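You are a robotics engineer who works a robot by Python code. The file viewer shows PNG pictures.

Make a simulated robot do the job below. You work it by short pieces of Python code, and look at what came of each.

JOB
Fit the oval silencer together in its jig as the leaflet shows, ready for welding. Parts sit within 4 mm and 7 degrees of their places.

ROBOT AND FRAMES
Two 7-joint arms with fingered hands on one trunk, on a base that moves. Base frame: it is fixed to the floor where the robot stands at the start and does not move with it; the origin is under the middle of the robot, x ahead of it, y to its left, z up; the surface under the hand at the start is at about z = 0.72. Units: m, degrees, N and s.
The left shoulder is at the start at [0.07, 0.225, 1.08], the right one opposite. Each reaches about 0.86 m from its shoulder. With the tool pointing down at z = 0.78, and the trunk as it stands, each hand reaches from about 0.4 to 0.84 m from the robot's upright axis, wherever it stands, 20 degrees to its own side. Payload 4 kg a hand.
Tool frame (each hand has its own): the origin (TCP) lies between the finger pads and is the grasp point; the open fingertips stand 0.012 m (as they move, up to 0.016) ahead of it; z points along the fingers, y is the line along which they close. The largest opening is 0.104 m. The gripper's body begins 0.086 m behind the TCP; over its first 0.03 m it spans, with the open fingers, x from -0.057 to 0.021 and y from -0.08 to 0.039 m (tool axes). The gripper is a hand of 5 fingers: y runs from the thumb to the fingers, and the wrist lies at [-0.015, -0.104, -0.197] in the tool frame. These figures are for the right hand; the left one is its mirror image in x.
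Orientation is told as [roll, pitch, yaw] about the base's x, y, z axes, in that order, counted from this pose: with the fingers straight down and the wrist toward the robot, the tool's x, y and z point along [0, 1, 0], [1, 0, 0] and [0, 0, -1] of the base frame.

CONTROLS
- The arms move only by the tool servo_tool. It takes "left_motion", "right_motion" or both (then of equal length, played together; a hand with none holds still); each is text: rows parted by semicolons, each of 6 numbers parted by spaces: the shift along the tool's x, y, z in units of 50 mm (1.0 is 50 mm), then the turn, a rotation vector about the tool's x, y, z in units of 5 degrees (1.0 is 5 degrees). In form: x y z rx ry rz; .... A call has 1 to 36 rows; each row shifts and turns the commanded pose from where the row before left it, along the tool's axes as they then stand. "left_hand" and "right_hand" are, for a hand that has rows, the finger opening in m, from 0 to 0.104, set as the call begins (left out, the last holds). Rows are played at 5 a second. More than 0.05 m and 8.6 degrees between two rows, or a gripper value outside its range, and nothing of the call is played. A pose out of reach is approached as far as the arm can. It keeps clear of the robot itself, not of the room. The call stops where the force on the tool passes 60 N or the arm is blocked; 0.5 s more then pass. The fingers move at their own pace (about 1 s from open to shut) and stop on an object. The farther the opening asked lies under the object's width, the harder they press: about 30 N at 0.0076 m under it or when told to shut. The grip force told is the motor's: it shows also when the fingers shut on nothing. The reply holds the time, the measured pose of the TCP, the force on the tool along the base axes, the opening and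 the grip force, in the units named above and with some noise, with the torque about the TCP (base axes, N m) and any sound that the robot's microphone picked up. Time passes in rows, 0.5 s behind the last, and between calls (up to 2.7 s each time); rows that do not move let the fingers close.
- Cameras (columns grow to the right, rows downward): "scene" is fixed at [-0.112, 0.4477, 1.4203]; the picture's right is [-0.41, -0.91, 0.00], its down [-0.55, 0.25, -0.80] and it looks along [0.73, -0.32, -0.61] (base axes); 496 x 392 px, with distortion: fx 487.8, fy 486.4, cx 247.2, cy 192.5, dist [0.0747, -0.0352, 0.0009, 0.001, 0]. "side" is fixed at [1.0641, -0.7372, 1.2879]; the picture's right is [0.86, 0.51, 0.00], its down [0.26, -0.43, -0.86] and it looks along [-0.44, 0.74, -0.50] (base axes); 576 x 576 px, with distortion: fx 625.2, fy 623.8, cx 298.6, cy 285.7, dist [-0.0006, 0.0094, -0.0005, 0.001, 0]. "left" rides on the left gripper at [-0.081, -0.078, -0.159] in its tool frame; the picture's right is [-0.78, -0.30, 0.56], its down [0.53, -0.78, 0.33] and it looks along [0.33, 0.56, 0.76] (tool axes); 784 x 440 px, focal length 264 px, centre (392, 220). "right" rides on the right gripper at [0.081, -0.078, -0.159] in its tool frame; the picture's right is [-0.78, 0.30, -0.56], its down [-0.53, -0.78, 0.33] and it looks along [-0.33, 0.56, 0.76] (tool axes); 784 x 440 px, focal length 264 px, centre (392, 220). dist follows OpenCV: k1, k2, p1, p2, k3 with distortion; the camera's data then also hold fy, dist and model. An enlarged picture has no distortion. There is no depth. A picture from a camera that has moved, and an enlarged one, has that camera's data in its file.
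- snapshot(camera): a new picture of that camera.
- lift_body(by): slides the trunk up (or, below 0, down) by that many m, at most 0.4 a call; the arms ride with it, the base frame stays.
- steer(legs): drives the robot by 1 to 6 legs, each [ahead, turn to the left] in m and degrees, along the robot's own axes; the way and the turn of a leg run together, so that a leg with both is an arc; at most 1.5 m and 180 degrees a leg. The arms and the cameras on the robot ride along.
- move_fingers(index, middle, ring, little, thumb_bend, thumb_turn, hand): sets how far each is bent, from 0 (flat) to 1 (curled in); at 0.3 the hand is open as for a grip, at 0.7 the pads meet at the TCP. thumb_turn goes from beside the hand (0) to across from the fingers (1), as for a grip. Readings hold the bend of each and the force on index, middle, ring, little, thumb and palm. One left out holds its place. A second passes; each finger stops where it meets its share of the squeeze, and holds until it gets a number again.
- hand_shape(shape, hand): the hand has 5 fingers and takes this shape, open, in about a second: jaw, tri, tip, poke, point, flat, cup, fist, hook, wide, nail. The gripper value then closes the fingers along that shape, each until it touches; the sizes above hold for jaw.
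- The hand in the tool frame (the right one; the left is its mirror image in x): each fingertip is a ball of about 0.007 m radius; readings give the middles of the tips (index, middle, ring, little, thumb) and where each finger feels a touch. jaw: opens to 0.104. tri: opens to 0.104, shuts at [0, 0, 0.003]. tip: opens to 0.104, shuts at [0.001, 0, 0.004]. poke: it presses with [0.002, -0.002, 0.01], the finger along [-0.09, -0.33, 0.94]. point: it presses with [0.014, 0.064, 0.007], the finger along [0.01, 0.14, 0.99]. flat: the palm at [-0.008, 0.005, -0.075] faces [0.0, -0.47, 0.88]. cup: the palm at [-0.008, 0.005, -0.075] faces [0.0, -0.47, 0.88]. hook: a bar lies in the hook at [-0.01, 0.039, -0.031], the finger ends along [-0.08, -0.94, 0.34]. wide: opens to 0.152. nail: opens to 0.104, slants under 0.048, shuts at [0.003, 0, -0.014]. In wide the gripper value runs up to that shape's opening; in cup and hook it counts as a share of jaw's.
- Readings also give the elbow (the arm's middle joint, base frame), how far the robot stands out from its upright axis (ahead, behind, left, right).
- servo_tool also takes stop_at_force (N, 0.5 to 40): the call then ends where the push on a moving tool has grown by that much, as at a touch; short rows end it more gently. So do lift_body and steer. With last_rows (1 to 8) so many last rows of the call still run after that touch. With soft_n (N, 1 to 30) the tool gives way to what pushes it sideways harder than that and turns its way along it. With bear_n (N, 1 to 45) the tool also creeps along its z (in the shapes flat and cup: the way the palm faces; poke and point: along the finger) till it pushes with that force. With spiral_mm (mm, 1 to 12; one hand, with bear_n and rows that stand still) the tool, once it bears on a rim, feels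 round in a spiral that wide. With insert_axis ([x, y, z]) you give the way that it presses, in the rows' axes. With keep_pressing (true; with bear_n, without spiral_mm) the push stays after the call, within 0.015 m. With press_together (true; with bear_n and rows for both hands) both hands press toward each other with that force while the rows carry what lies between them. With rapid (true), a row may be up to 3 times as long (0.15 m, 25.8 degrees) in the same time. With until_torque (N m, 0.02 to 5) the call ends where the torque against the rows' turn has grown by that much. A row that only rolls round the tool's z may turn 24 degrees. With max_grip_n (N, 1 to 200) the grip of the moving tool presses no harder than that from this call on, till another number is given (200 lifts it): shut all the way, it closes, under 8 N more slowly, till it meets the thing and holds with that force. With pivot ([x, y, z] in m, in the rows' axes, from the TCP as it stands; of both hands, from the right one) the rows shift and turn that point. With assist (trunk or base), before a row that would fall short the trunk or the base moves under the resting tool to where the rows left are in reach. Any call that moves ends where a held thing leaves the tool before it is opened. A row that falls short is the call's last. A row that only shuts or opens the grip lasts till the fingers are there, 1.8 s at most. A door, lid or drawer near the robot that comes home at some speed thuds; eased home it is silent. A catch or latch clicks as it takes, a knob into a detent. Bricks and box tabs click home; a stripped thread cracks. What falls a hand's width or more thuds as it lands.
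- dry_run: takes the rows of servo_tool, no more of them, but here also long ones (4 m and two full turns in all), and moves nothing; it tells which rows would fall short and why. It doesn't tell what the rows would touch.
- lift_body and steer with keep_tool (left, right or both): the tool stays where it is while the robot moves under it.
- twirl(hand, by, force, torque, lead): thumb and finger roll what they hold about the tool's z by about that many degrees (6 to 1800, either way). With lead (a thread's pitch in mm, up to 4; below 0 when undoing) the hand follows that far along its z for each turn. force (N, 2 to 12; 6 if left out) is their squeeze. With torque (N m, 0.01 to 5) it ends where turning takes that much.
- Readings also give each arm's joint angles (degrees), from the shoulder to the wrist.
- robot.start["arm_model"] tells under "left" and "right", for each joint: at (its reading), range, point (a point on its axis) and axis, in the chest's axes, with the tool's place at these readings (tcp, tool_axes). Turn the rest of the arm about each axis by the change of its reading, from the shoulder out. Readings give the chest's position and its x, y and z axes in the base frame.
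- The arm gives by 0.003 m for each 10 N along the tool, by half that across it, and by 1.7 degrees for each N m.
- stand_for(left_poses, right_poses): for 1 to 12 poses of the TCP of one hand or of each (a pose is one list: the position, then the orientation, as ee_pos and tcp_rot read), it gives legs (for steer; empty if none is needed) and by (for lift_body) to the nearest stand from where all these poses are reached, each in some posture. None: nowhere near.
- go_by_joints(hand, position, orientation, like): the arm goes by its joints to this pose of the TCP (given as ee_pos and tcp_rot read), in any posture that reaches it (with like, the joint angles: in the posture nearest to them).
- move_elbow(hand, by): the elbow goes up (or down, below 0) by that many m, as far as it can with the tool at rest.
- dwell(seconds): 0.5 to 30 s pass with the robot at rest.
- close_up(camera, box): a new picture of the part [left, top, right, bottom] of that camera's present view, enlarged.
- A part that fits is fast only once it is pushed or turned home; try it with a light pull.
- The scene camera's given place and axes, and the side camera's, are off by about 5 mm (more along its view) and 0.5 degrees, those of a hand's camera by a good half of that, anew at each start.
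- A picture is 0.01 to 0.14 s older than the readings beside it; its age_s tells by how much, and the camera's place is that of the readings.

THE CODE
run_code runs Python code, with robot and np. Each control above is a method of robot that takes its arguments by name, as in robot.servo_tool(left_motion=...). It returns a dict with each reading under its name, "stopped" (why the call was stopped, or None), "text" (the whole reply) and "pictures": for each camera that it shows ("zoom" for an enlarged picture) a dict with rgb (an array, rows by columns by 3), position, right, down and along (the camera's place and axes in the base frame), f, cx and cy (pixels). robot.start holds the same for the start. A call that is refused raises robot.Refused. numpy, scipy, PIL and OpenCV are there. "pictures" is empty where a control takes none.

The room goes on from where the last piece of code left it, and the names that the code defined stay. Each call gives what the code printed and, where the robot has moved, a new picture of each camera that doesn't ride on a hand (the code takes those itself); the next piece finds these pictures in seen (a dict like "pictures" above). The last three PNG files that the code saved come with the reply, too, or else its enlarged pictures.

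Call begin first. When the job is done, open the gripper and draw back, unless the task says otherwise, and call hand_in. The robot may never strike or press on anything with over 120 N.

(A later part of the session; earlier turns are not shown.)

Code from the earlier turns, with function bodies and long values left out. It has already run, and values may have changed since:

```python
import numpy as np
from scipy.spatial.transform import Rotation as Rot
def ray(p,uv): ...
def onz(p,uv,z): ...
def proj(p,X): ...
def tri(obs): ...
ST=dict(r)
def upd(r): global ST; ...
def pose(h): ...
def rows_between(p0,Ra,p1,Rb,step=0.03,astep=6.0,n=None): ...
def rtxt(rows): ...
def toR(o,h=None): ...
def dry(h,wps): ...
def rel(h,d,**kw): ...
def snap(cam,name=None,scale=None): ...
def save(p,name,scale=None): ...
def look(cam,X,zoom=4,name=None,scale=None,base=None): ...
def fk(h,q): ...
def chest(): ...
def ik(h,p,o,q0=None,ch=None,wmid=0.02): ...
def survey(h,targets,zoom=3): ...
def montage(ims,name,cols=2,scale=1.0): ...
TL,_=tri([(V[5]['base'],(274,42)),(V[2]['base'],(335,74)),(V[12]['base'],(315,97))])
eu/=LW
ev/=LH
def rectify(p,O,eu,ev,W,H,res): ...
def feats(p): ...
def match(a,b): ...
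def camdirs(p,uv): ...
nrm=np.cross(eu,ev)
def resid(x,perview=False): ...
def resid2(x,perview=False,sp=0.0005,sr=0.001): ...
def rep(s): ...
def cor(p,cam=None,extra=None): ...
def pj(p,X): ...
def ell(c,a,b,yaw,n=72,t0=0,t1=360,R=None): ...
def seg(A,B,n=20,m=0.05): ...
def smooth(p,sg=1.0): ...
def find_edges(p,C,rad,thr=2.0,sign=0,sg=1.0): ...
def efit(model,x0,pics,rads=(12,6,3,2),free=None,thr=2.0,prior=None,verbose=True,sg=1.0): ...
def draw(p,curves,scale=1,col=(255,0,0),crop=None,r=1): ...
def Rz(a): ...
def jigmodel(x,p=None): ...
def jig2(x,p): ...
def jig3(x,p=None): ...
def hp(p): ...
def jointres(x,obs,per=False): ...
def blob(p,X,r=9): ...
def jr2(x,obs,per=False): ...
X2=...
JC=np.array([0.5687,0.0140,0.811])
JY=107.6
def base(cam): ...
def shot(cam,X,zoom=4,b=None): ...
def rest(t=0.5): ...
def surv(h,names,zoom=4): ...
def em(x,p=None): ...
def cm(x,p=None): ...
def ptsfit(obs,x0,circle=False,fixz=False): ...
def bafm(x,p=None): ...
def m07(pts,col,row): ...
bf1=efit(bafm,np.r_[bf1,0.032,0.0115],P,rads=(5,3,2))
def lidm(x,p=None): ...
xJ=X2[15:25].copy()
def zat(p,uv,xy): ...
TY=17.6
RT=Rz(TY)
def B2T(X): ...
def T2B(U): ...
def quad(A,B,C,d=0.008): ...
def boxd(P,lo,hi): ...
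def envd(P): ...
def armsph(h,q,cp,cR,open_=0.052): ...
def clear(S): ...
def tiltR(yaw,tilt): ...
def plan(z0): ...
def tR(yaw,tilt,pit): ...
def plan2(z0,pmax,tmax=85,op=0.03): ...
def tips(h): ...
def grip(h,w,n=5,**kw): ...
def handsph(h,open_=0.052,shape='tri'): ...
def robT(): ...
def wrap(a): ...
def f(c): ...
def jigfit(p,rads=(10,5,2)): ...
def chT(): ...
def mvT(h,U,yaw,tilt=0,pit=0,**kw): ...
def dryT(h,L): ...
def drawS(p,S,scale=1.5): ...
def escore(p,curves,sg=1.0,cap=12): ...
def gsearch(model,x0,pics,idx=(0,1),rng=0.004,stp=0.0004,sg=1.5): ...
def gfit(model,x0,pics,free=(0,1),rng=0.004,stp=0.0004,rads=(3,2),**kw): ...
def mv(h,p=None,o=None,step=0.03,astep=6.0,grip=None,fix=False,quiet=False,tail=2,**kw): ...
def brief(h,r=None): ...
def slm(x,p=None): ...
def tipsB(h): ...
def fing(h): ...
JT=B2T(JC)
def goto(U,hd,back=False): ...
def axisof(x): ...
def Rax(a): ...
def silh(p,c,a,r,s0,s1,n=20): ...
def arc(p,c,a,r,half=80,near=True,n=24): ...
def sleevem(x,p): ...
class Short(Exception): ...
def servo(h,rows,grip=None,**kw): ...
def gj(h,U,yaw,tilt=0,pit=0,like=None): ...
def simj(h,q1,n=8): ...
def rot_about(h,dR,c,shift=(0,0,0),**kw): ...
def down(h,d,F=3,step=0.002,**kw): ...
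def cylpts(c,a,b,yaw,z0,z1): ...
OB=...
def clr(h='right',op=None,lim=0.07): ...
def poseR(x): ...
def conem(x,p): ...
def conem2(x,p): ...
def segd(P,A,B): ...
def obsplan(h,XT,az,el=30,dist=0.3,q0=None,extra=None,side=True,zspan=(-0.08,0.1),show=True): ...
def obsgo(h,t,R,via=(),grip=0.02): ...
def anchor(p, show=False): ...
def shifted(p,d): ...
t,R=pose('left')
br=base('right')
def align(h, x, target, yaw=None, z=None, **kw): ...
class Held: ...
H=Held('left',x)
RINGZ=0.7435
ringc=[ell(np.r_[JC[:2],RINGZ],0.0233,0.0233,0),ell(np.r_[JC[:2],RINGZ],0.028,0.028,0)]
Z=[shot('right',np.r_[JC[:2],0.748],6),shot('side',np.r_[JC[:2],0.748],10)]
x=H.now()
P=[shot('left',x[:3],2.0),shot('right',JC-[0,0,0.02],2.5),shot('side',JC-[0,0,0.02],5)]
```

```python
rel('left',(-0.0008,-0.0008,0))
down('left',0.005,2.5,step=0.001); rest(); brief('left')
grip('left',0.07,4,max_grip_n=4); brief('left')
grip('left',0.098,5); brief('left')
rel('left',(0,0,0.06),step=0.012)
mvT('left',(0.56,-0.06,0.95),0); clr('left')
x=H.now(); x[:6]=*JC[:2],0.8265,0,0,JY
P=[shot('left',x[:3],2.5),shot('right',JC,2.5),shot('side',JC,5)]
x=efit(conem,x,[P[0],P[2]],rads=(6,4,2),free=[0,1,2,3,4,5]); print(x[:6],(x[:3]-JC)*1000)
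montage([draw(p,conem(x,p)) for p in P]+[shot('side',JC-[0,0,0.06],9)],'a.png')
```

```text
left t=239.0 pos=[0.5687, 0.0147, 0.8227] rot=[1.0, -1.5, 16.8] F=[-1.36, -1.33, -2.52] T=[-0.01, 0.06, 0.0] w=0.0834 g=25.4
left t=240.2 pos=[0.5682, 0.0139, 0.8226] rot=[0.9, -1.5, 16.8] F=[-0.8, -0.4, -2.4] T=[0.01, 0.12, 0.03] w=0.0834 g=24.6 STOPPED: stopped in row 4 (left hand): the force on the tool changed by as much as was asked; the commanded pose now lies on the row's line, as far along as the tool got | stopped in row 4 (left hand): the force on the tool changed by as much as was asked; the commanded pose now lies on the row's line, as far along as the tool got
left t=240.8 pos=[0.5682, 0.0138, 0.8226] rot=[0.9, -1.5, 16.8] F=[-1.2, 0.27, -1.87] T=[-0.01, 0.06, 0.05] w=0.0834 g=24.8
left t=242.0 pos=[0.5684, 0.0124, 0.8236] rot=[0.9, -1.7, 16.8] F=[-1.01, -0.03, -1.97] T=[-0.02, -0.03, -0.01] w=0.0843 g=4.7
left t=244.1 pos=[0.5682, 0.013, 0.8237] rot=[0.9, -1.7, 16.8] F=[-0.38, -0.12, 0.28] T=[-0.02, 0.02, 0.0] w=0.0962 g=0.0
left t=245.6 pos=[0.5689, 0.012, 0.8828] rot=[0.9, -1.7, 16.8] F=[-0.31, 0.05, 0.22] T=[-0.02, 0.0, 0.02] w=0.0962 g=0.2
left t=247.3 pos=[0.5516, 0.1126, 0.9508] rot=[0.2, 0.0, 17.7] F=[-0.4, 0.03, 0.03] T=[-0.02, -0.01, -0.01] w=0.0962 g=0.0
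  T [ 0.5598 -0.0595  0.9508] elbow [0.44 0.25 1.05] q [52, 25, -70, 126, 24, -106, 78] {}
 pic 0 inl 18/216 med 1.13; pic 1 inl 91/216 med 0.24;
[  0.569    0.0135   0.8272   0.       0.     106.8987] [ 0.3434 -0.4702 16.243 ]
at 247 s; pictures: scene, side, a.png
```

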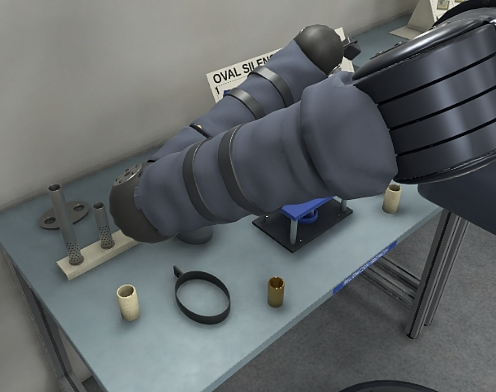

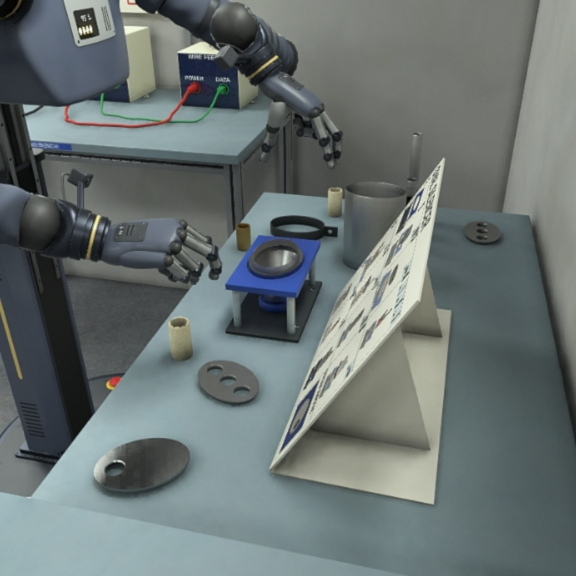

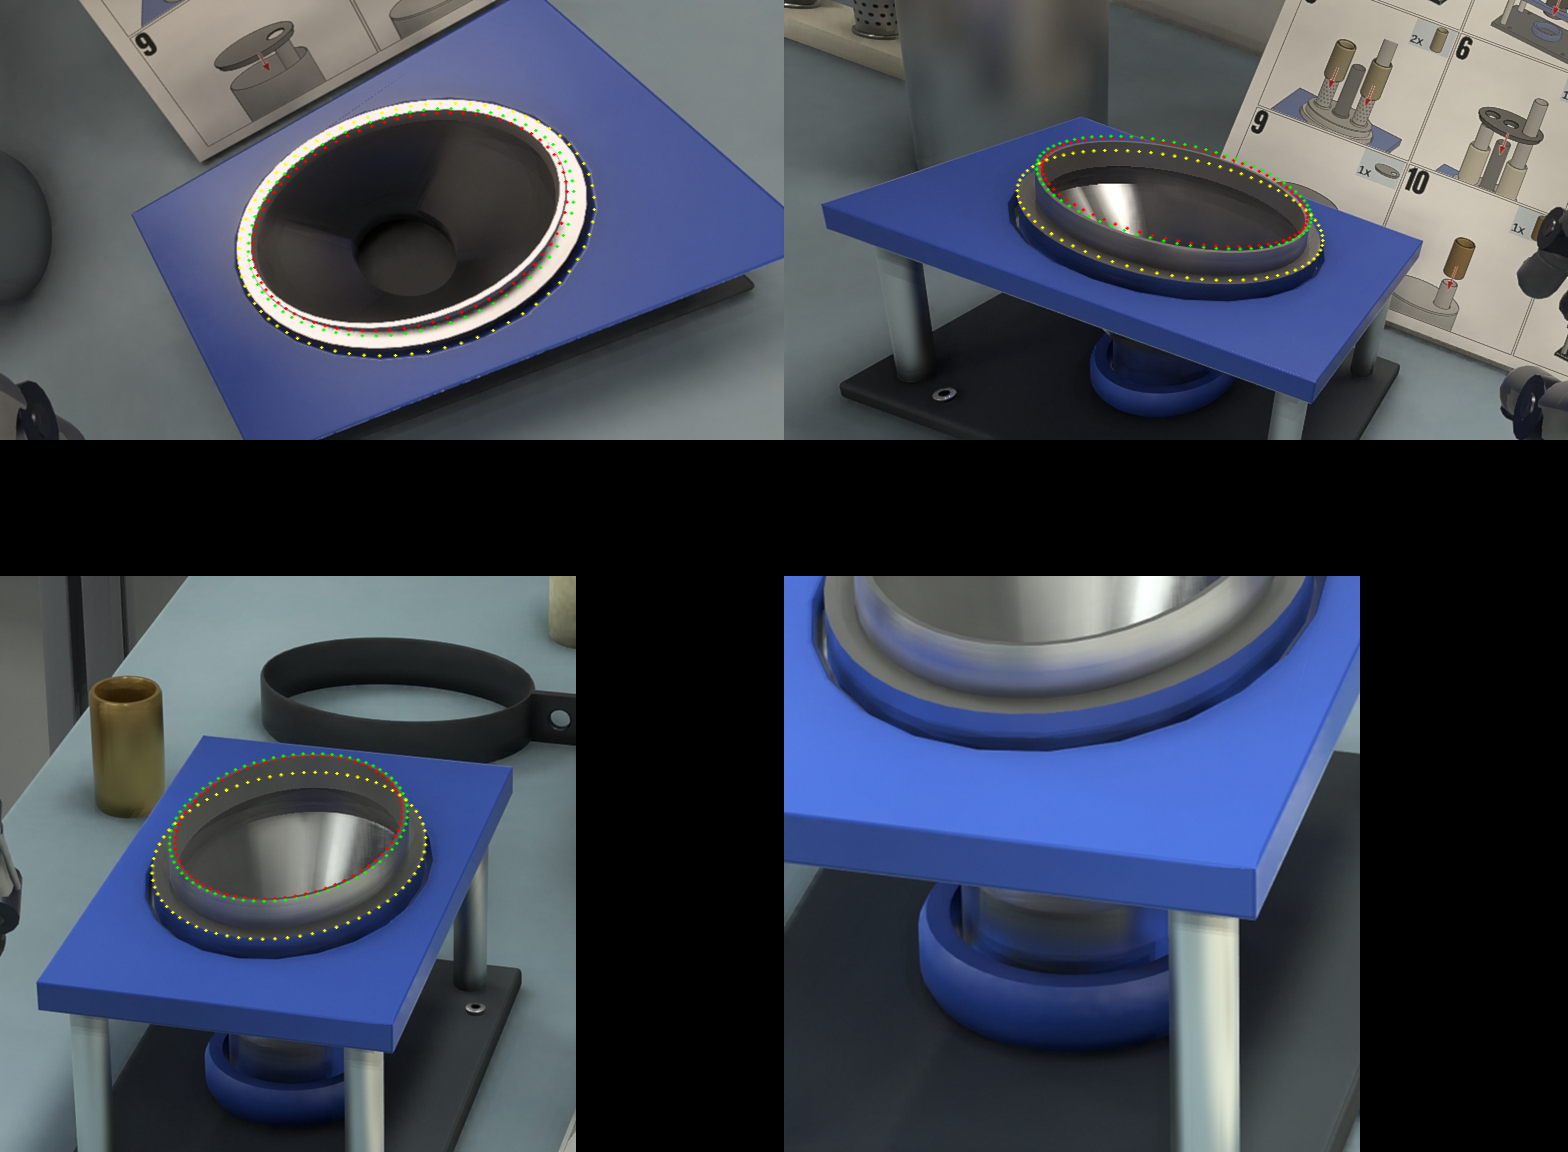

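```python
def Rax(a):
    a=np.array(a)/np.linalg.norm(a); v=np.array([-a[1],a[0],0.]); K=np.array([[0,-v[2],v[1]],[v[2],0,-v[0]],[-v[1],v[0],0]])
    return np.eye(3)+K+K@K/(1+a[2])
def jigedges(p):
    M=jig3(xJ)[:4]; out=[]
    for C in M:
        mid=C.mean(0); nout=mid-xJ[:3]; out.append(C)
        if (p['position']-mid)@nout/np.linalg.norm(nout)>0.03: out.append(C-[0,0,0.010])
    return out
def anchor(p,static=None,rng=0.003,show=True,sig=0.0015):
    static=static or jigedges
    def m(x,p_): return [(C[0]+x[:3],C[1]) if isinstance(C,tuple) else C+x[:3] for C in static(p)]
    # search across the line of sight
    c=np.mean([(C[0] if isinstance(C,tuple) else C).mean(0) for C in static(p)],axis=0); w=c-p['position']; w/=np.linalg.norm(w); e1=np.cross(w,[0,0,1]); e1/=np.linalg.norm(e1); e2=np.cross(w,e1)
    g=np.arange(-rng,rng+1e-9,0.0005); best=max(((escore(p,m(a*e1+b*e2,p),1.5),a,b) for a in g for b in g))
    x=efit(m,best[1]*e1+best[2]*e2,[p],rads=(4,3,2),prior=lambda x:x[:3]/sig,verbose=show)
    if show: print('   anchor',p['cam'],(x*1000).round(2))
    return shifted(p,x)
A=[anchor(p) for p in P]
xcs=efit(conem,x,A,rads=(5,3,2),free=[0,1,2,3,4,5]); print(xcs[:6],(xcs[:3]-JC)*1000)
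montage([draw(p,conem(xcs,p)+jigedges(p)) for p in A],'a.png')
```

```text
pic 0 inl 84/100 med 0.10;
   anchor left [ 1.99  0.06 -0.87]
 pic 0 inl 105/150 med 0.22;
   anchor right [-1.2  -0.93 -1.  ]
 pic 0 inl 120/150 med 0.42;
   anchor side [ 2.21 -3.78  2.59]
 pic 0 inl 119/216 med 0.36; pic 1 inl 153/216 med 0.29; pic 2 inl 44/216 med 0.64;
[  0.5698   0.0145   0.8264   0.4247   0.2279 106.0906] [ 1.079   0.5187 15.3813]
at 247 s; pictures: a.png
```

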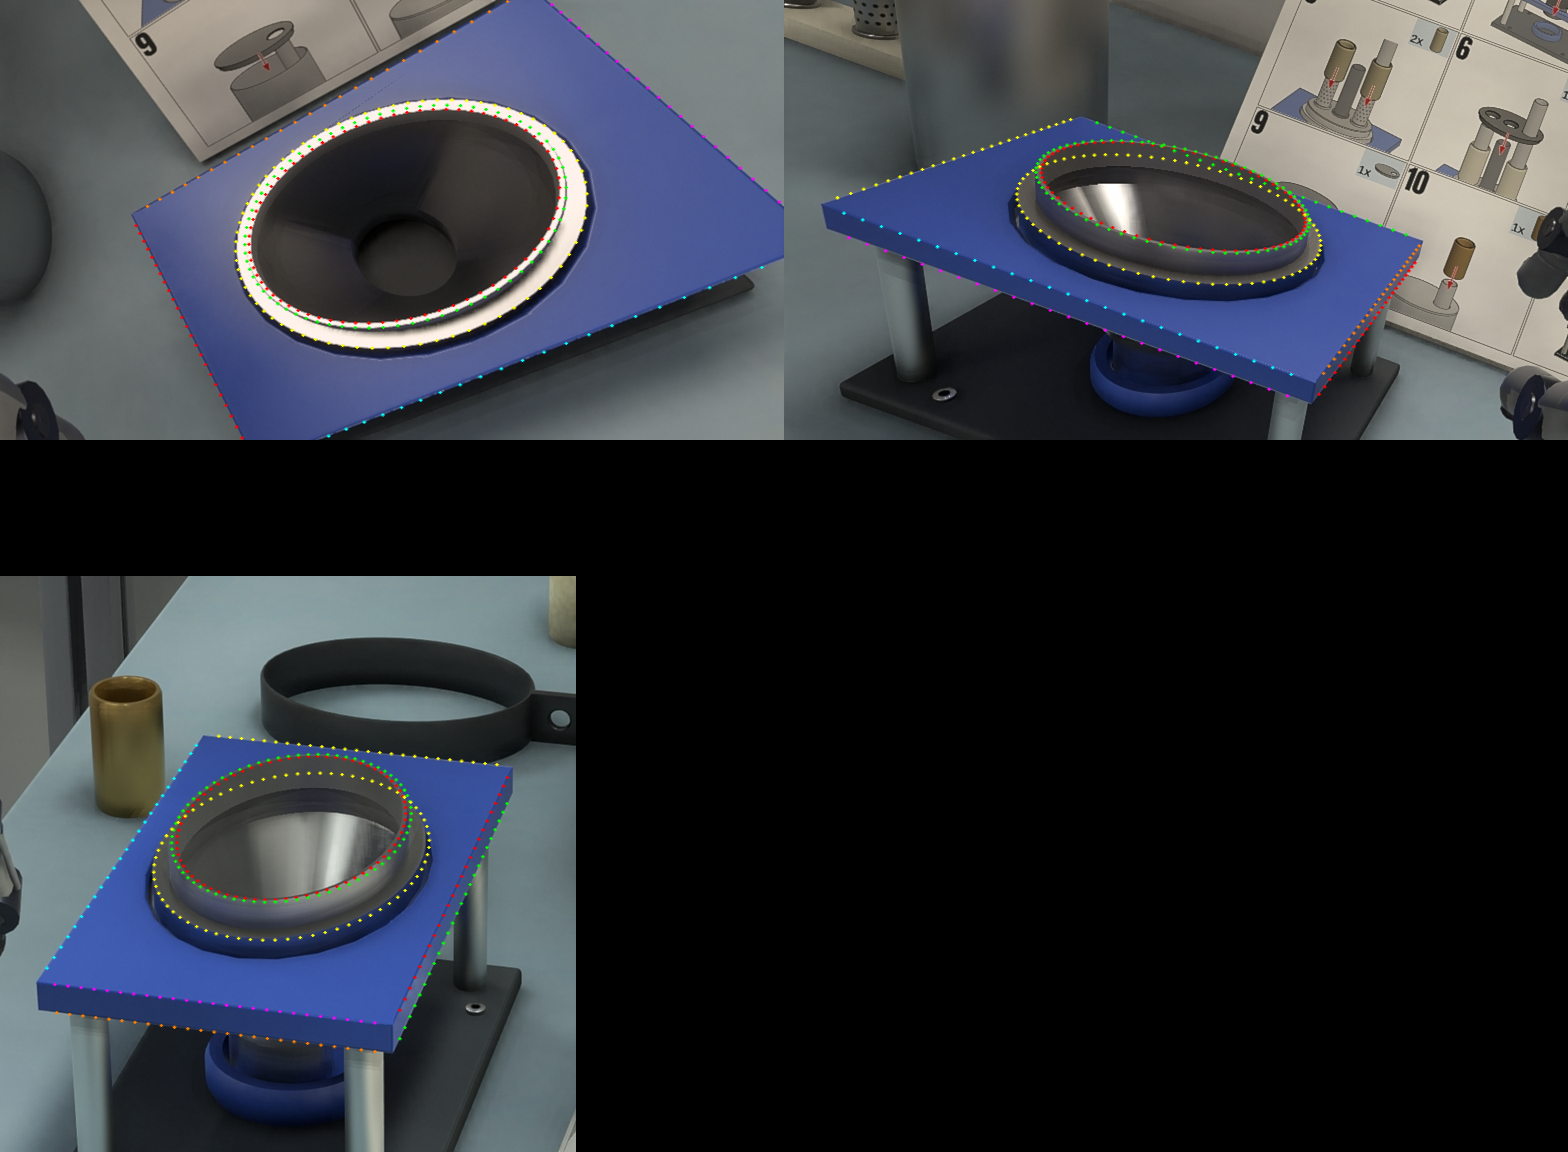

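```python
OB['cone']=cylpts(JT,0.043,0.059,0,0.811,0.827)
BT=B2T(bf1[:3]); BY=bf1[5]-TY+90; print(BT,BY)
mvT('left',(0.55,0.05,0.98),-10); 
dryT('right',[((0.50,-0.36,0.92),25,10,-10),((BT[0],BT[1],0.84),BY),((BT[0],BT[1],0.73),BY)])
mvT('right',(0.50,-0.36,0.92),25,10,-10,grip=0.09); clr()
mvT('right',(BT[0],BT[1]-0.0,0.82),BY,fix=True); clr()
# baffle: x=[top centre, tilt x, tilt y, yaw, a, b, pitch, hole r]
def bafm2(x,p):
    R=poseR(x); c=x[:3]; u=R[:,0]
    return [ell(c,x[6],x[7],0,90,R=R)]+[ell(c+k*x[8]*u,x[9],x[9],0,32,R=R) for k in (-1,0,1)]
b=base('right'); z=shot('right',bf1[:3],3,b); s_=shot('side',bf1[:3],6)
xb=np.r_[bf1[:2],0.729,0,0,bf1[5],0.053,0.037,0.032,0.0117]
x=gfit(bafm2,xb,[z],free=[0,1,2,5],rng=0.003,stp=0.0005,rads=(4,3,2)); print(x,B2T(x[:3]))
x1=gfit(bafm2,xb,[s_],free=[0,1,5,6,7,8,9],rng=0.003,stp=0.0005,rads=(4,3,2)); print(x1,B2T(x1[:3]))
montage([draw(z,bafm2(x,z)),draw(s_,bafm2(x1,z)),b],'a.png')
```

```text
[ 0.531  -0.3736  0.7314] 54.89981677578777
left t=248.7 pos=[0.5098, 0.2148, 0.979] rot=[0.1, 0.1, 7.6] F=[-0.13, 0.2, -0.05] T=[0.02, -0.01, -0.03] w=0.0962 g=0.1
every row is in reach
right t=250.4 pos=[0.5856, -0.1909, 0.9187] rot=[10.1, -10.1, 42.3] F=[0.2, 0.04, 0.27] T=[0.01, 0.0, -0.03] w=0.0891 g=0.0
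  T [ 0.5005 -0.359   0.9187] elbow [ 0.2  -0.65  1.23] q [39, 93, -74, 135, 35, -19, 50] {}
right t=253.6 pos=[0.6195, -0.196, 0.8187] rot=[0.0, 0.5, 72.3] F=[0.05, 0.04, -0.12] T=[0.01, -0.01, -0.01] w=0.0891 g=0.0
  T [ 0.5312 -0.3741  0.8187] elbow [ 0.26 -0.64  1.15] q [35, 75, -69, 112, 80, -31, -25] {'jig': (0.069, 0)}
 pic 0 inl 151/186 med 0.24;
[  0.6186  -0.1925   0.7287   0.       0.     -17.5012   0.053    0.037    0.032    0.0117] [ 0.5314 -0.3706  0.7287]
 pic 0 inl 109/186 med 0.19;
[  0.6192  -0.1939   0.729    0.       0.     -17.2922   0.0532   0.0373   0.0323   0.0116] [ 0.5316 -0.372   0.729 ]
at 254 s; pictures: scene, side, a.png
```

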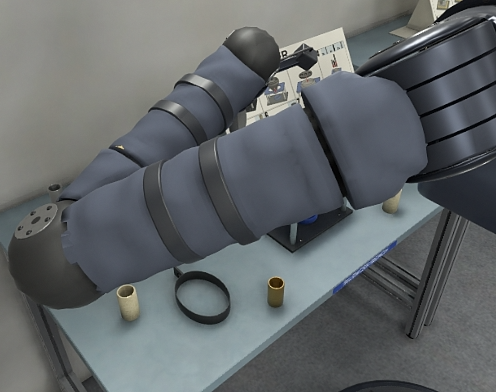

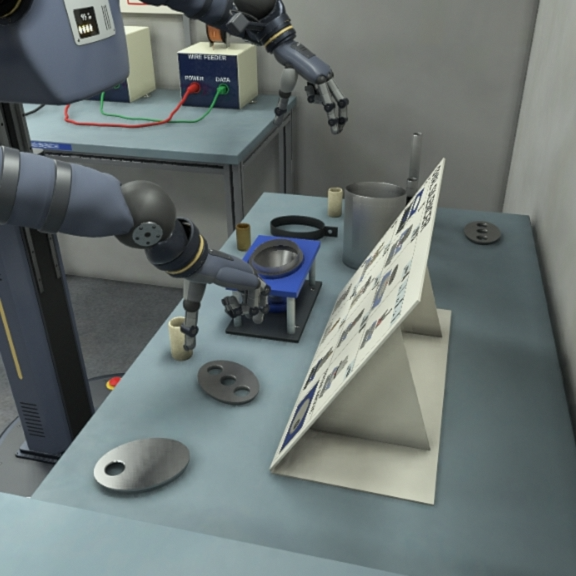

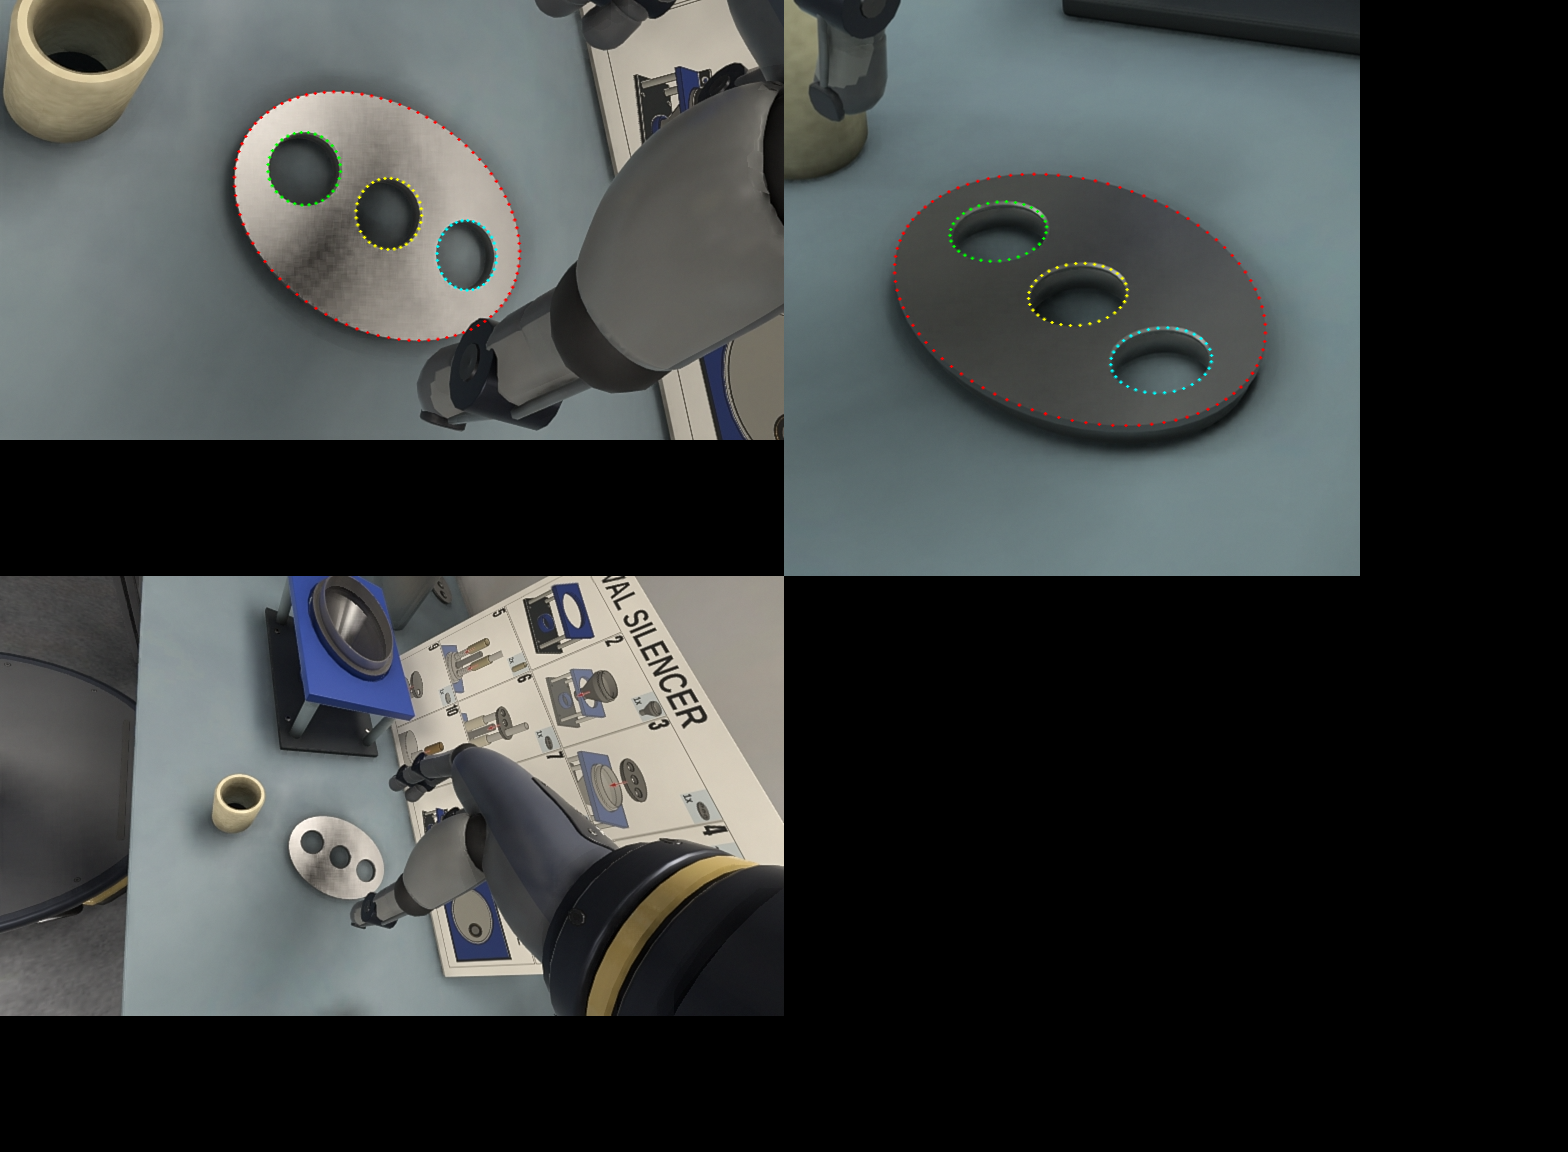

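```python
def leafpt(a,b): return TL+eu*a+ev*b+nrm*0.0067
def leafview(cam,a,b,w=0.1,h=0.09,zoom=5,res=0.00013):
    x=X2; n=nrm+x[12]*eu+x[13]*ev; n/=np.linalg.norm(n); O=TL+nrm*x[14]
    e1=eu-n*(eu@n); e1/=np.linalg.norm(e1); e2=np.cross(n,e1)
    p=shot(cam,O+e1*a+e2*b,zoom)
    return rectify(p,O+e1*(a-w/2)+e2*(b-h/2),e1,e2,w,h,res)[0]
o=[leafview('right',0.258,0.075),leafview('right',0.157,0.163),leafview('right',0.358,0.075),leafview('right',0.057,0.163,zoom=6)]
montage(o,'a.png')
```

```text
at 254 s; pictures: a.png
```

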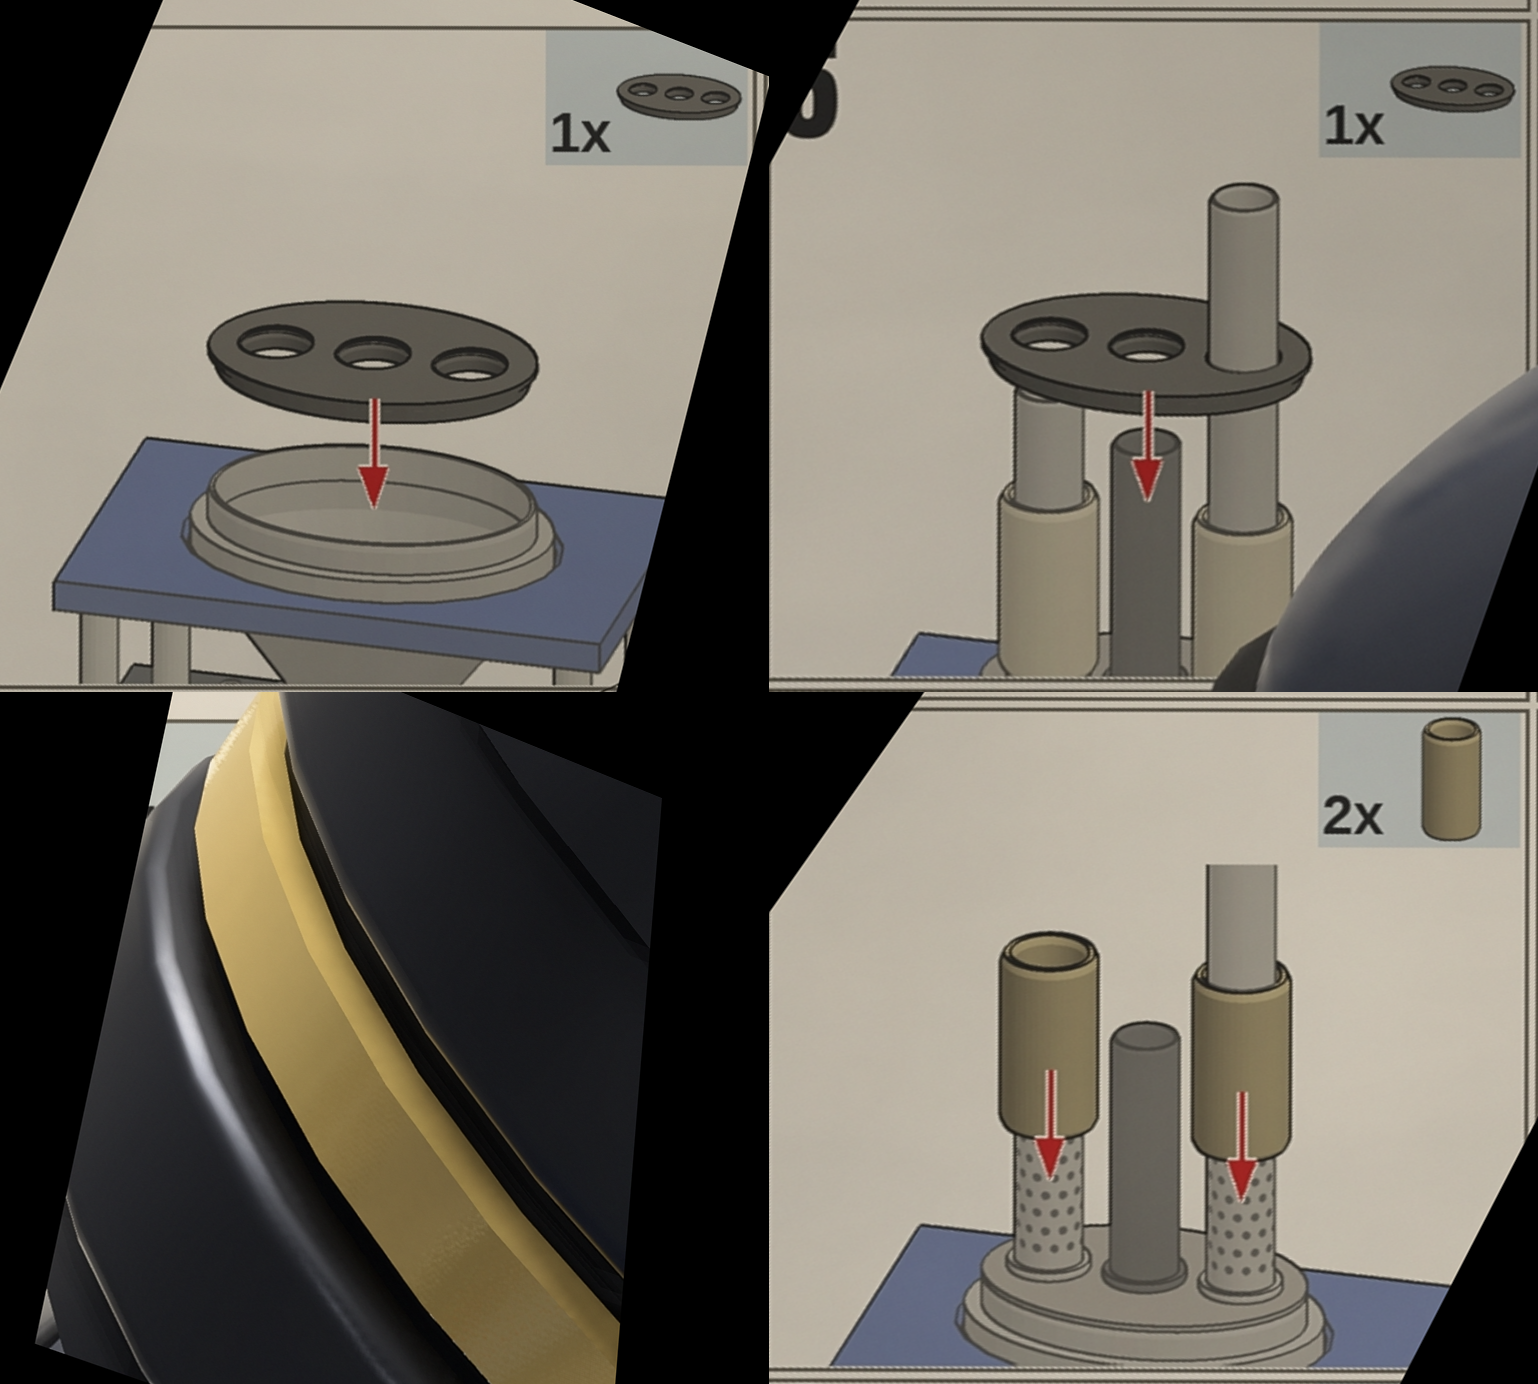

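```python
BT=B2T(x[:3]); BY=x[5]-TY+90; xb=x.copy()
off=tR(BY,0,0)[:,0]*0.001
mvT('right',(BT[0]+off[0],BT[1]+off[1],0.745),BY,step=0.012,fix=True); clr()
down('right',0.018,2.5,step=0.0015); rest(); brief('right'); fing('right')
z=shot('right',xb[:3],2.0); s_=shot('side',xb[:3],5)
x=gfit(bafm2,xb,[z],free=[0,1,2,5],rng=0.002,stp=0.0005,rads=(4,3,2)); t,R=pose('right'); print(x[:6],'in tool',R.T@(x[:3]-t))
montage([draw(z,bafm2(x,z)+[tipsB('right')]),draw(s_,[tipsB('right')],r=2)],'a.png')
```

```text
right t=256.9 pos=[0.6169, -0.1897, 0.7449] rot=[-0.1, 0.0, 72.5] F=[-0.48, -0.13, -0.24] T=[0.0, -0.01, 0.01] w=0.0891 g=0.0
  T [ 0.5307 -0.3674  0.7449] elbow [ 0.27 -0.62  1.11] q [30, 67, -71, 102, 79, -25, -31] {'leaf': (0.063, 1), 'table': (0.014, 4), 'jig': (0.067, 7)}
right t=259.9 pos=[0.6173, -0.1908, 0.7325] rot=[-0.1, -0.2, 72.4] F=[-0.9, -1.8, 1.1] T=[0.08, -0.06, -0.01] w=0.0899 g=0.1 STOPPED: stopped in row 12 (right hand): the force on the tool changed by as much as was asked; the commanded pose now lies on the row's line, as far along as the tool got | stopped in row 12 (right hand): the force on the tool changed by as much as was asked; the commanded pose now lies on the row's line, as far along as the tool got
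right t=260.4 pos=[0.6175, -0.191, 0.7324] rot=[-0.1, -0.2, 72.4] F=[-0.41, -0.68, 2.34] T=[0.07, -0.07, 0.0] w=0.0901 g=0.0
  ff [0.0, 1.5, 0.0, 0.0, 0.0, 0.1] tips [[0.0092, 0.0518, 0.004], [-0.0099, 0.0523, 0.0037], [0.0004, -0.0528, 0.0032]] [('right_touch', [None, [-0.0109, 0.0539, 0.012], None, None, None])]
 pic 0 inl 77/186 med 0.32;
[  0.6201  -0.1923   0.7279   0.       0.     -16.8738] in tool [-0.0029 -0.0005  0.0045]
at 260 s; pictures: scene, side, a.png
```

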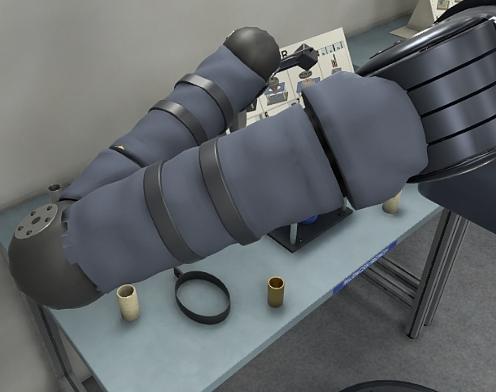

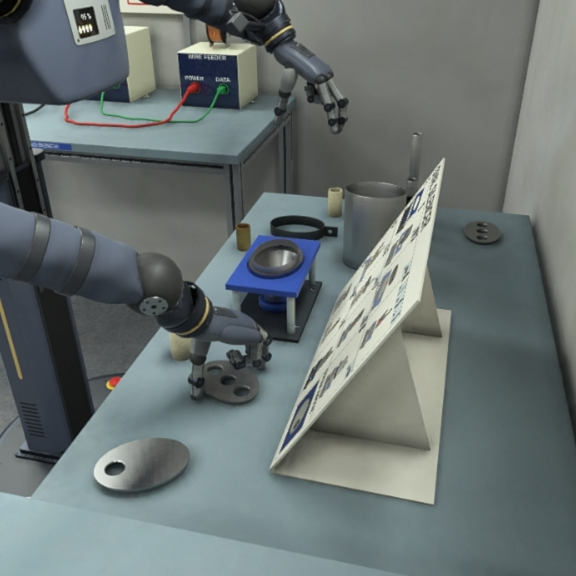

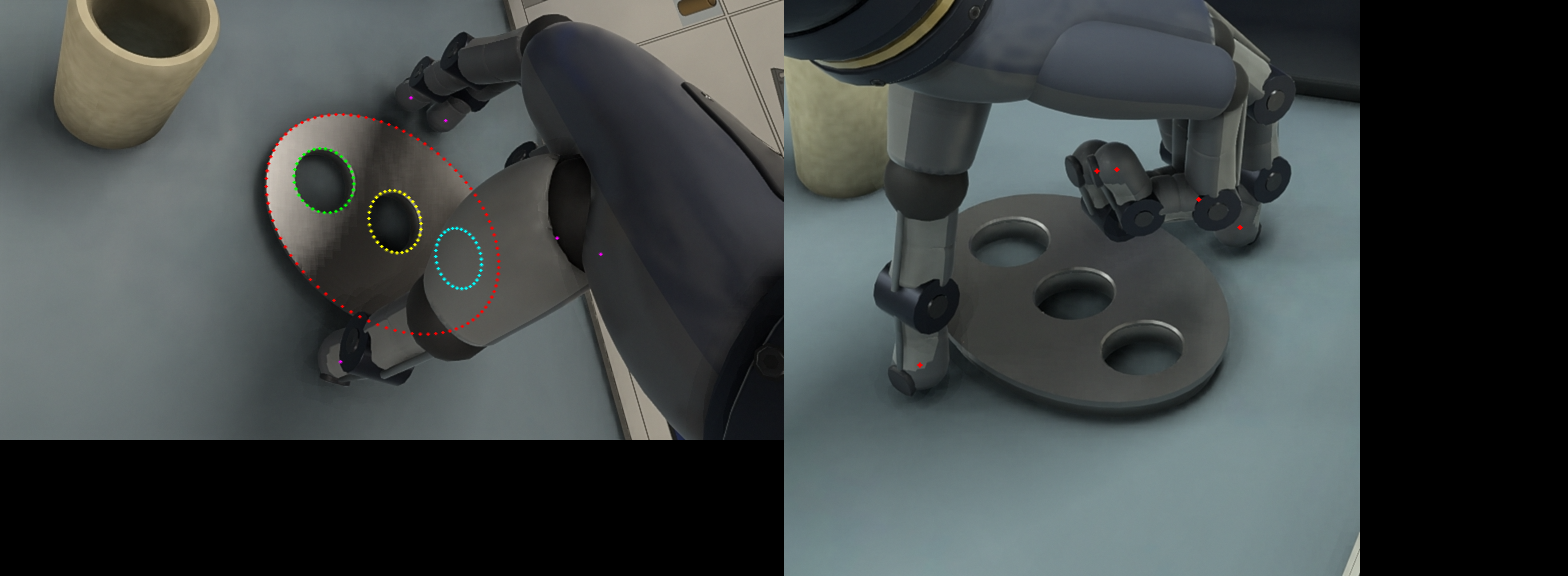

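```python
def tmove(h,d=(0,0,0),rv=(0,0,0),**kw):
    t,R=pose(h); return mv(h,t+R@np.array(d,float),R@Rot.from_rotvec(np.radians(rv)).as_matrix(),**kw)
tmove('right',(0,0,-0.0015),quiet=True)
t,R=pose('right'); mv('right',t+R@np.array([-0.0018,-0.0004,0]),RT@tR(BY+0.3,0,-0.9))
down('right',0.005,2.0,step=0.001); rest(); brief('right'); fing('right')
grip('right',0.06,10,max_grip_n=20); brief('right'); fing('right')
z=shot('right',xb[:3],2.0); s_=shot('side',xb[:3],5)
montage([draw(z,bafm2(x,z)+[tipsB('right')]),s_],'a.png')
```

```text
right t=262.5 pos=[0.6182, -0.1908, 0.7338] rot=[-0.1, -1.0, 73.0] F=[-0.28, -0.19, 0.04] T=[0.0, 0.01, 0.0] w=0.0892 g=0.2
right t=264.0 pos=[0.6194, -0.1911, 0.7314] rot=[-0.1, -1.1, 73.0] F=[0.8, 0.1, 1.5] T=[0.05, -0.02, -0.02] w=0.0898 g=0.1 STOPPED: stopped in row 5 (right hand): the force on the tool changed by as much as was asked; the commanded pose now lies on the row's line, as far along as the tool got | stopped in row 5 (right hand): the force on the tool changed by as much as was asked; the commanded pose now lies on the row's line, as far along as the tool got
right t=264.5 pos=[0.6194, -0.1912, 0.7314] rot=[-0.1, -1.1, 73.0] F=[0.15, -0.37, 2.15] T=[0.02, -0.02, -0.01] w=0.0898 g=0.0
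  ff [0.0, 1.6, 0.0, 0.0, 0.6, 0.1] tips [[0.0092, 0.0518, 0.004], [-0.0088, 0.0529, 0.0045], [0.0004, -0.0528, 0.0032]] [('right_touch', [None, [-0.0107, 0.0538, 0.0122], None, None, [0.0002, -0.0528, 0.0105]])]
right t=266.7 pos=[0.6183, -0.1927, 0.732] rot=[0.2, -1.0, 72.9] F=[-0.28, -1.23, 3.7] T=[0.07, -0.03, 0.02] w=0.0663 g=20.2
  ff [9.7, 8.5, 0.1, 0.1, 19.4, 0.0] tips [[0.0091, 0.0407, 0.0039], [-0.0094, 0.0411, 0.0027], [-0.0003, -0.0419, 0.0029]] [('right_touch', [[0.0094, 0.0356, 0.0044], [-0.0097, 0.0377, 0.0045], None, None, [-0.0011, -0.037, 0.004]])]
at 267 s; pictures: scene, side, a.png
```

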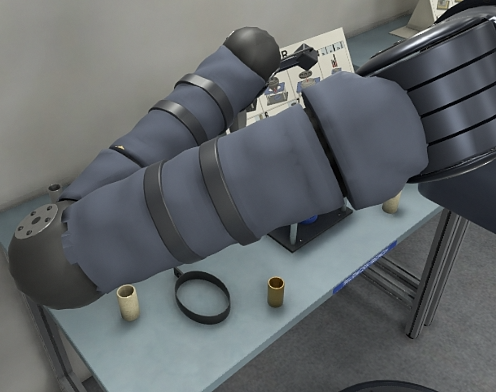

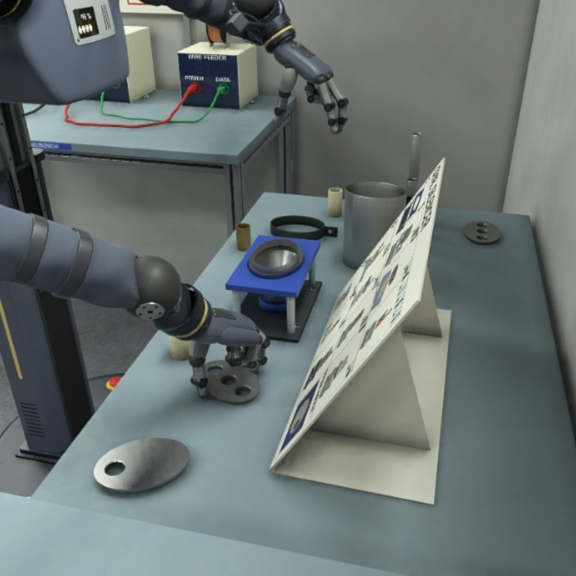

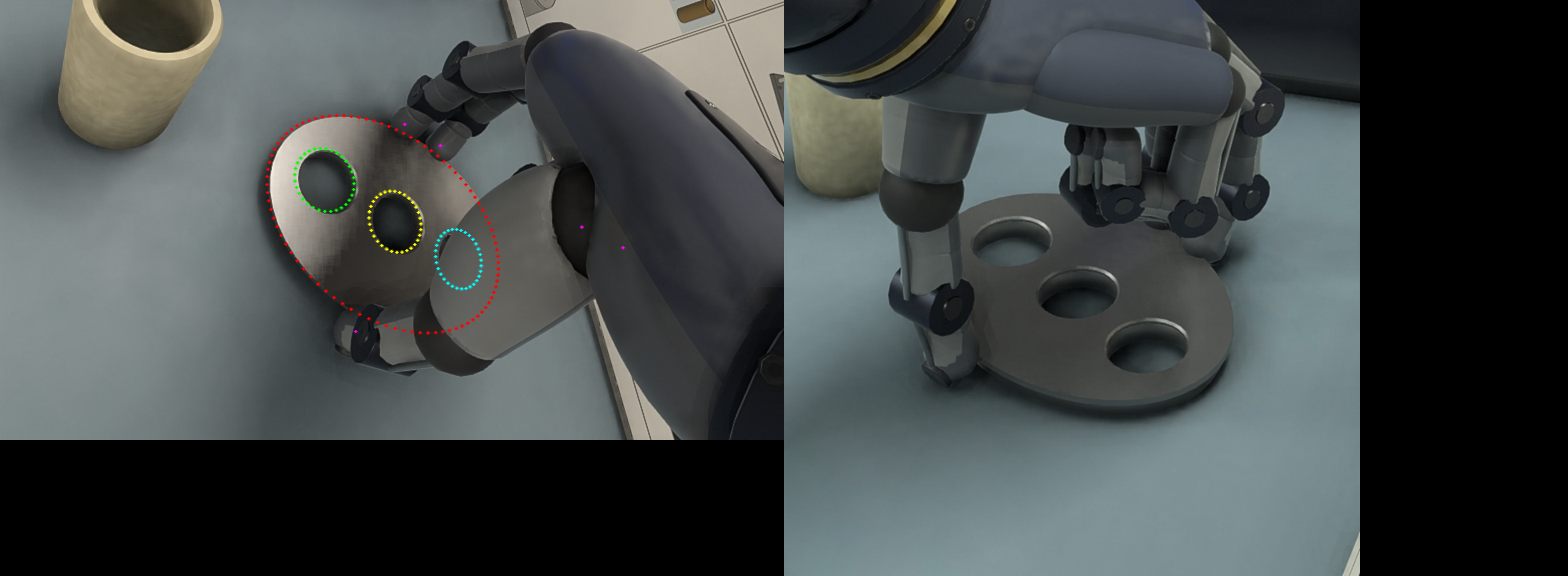

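```python
rel('right',(0,0,0.009),step=0.003); fing('right')
def inhand(h,model,x,zoom=2.0,free=(0,1,2,3,4,5),rads=(5,3,2)):
    z=shot(h,x[:3],zoom); x=efit(model,x,[z],free=free,rads=rads); t,R=pose(h); a=R.T@axisof(x)
    print('  in tool',(R.T@(x[:3]-t)*1000).round(2),'axis',np.degrees(a[:2]).round(2),'world',x[:6]); return x,z
x[2]+=0.009
x,z=inhand('right',bafm2,x)
rest(3); fing('right'); brief('right')
x,z=inhand('right',bafm2,x)
montage([draw(z,bafm2(x,z)),shot('side',x[:3],5)],'a.png')
```

```text
right t=268.2 pos=[0.6195, -0.1913, 0.7396] rot=[0.3, -1.1, 72.9] F=[-0.16, -0.1, -0.89] T=[0.0, -0.01, 0.0] w=0.0546 g=1.6
  ff [0.6, 2.6, 0.0, 0.1, 0.7, 0.1] tips [[0.0095, 0.0325, 0.0033], [-0.0087, 0.0362, 0.0041], [-0.0006, -0.0348, 0.0035]] [('right_touch', [[0.0089, 0.0344, 0.0114], [-0.0063, 0.0362, 0.0123], None, None, [-0.0028, -0.0378, 0.0112]])]
 pic 0 inl 29/186 med 0.33;
  in tool [-0.72 -1.75  2.63] axis [0.36 8.69] world [  0.6197  -0.1931   0.7369   2.1896   7.3122 -17.6217]
  ff [0.1, 0.1, 0.1, 0.1, 0.0, 0.1] tips [[0.0091, 0.0365, 0.0039], [-0.0075, 0.0366, 0.0035], [0.0002, -0.0383, 0.0029]] []
right t=271.2 pos=[0.6194, -0.1911, 0.7397] rot=[0.2, -1.1, 72.9] F=[0.03, 0.06, 0.01] T=[-0.01, -0.02, -0.02] w=0.0604 g=0.1
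 pic 0 inl 32/186 med 0.34;
  in tool [-0.11 -2.93  1.56] axis [ 1.24 10.2 ] world [  0.6187  -0.1939   0.7381   1.7033   9.0611 -17.8075]
at 271 s; pictures: scene, side, a.png
```

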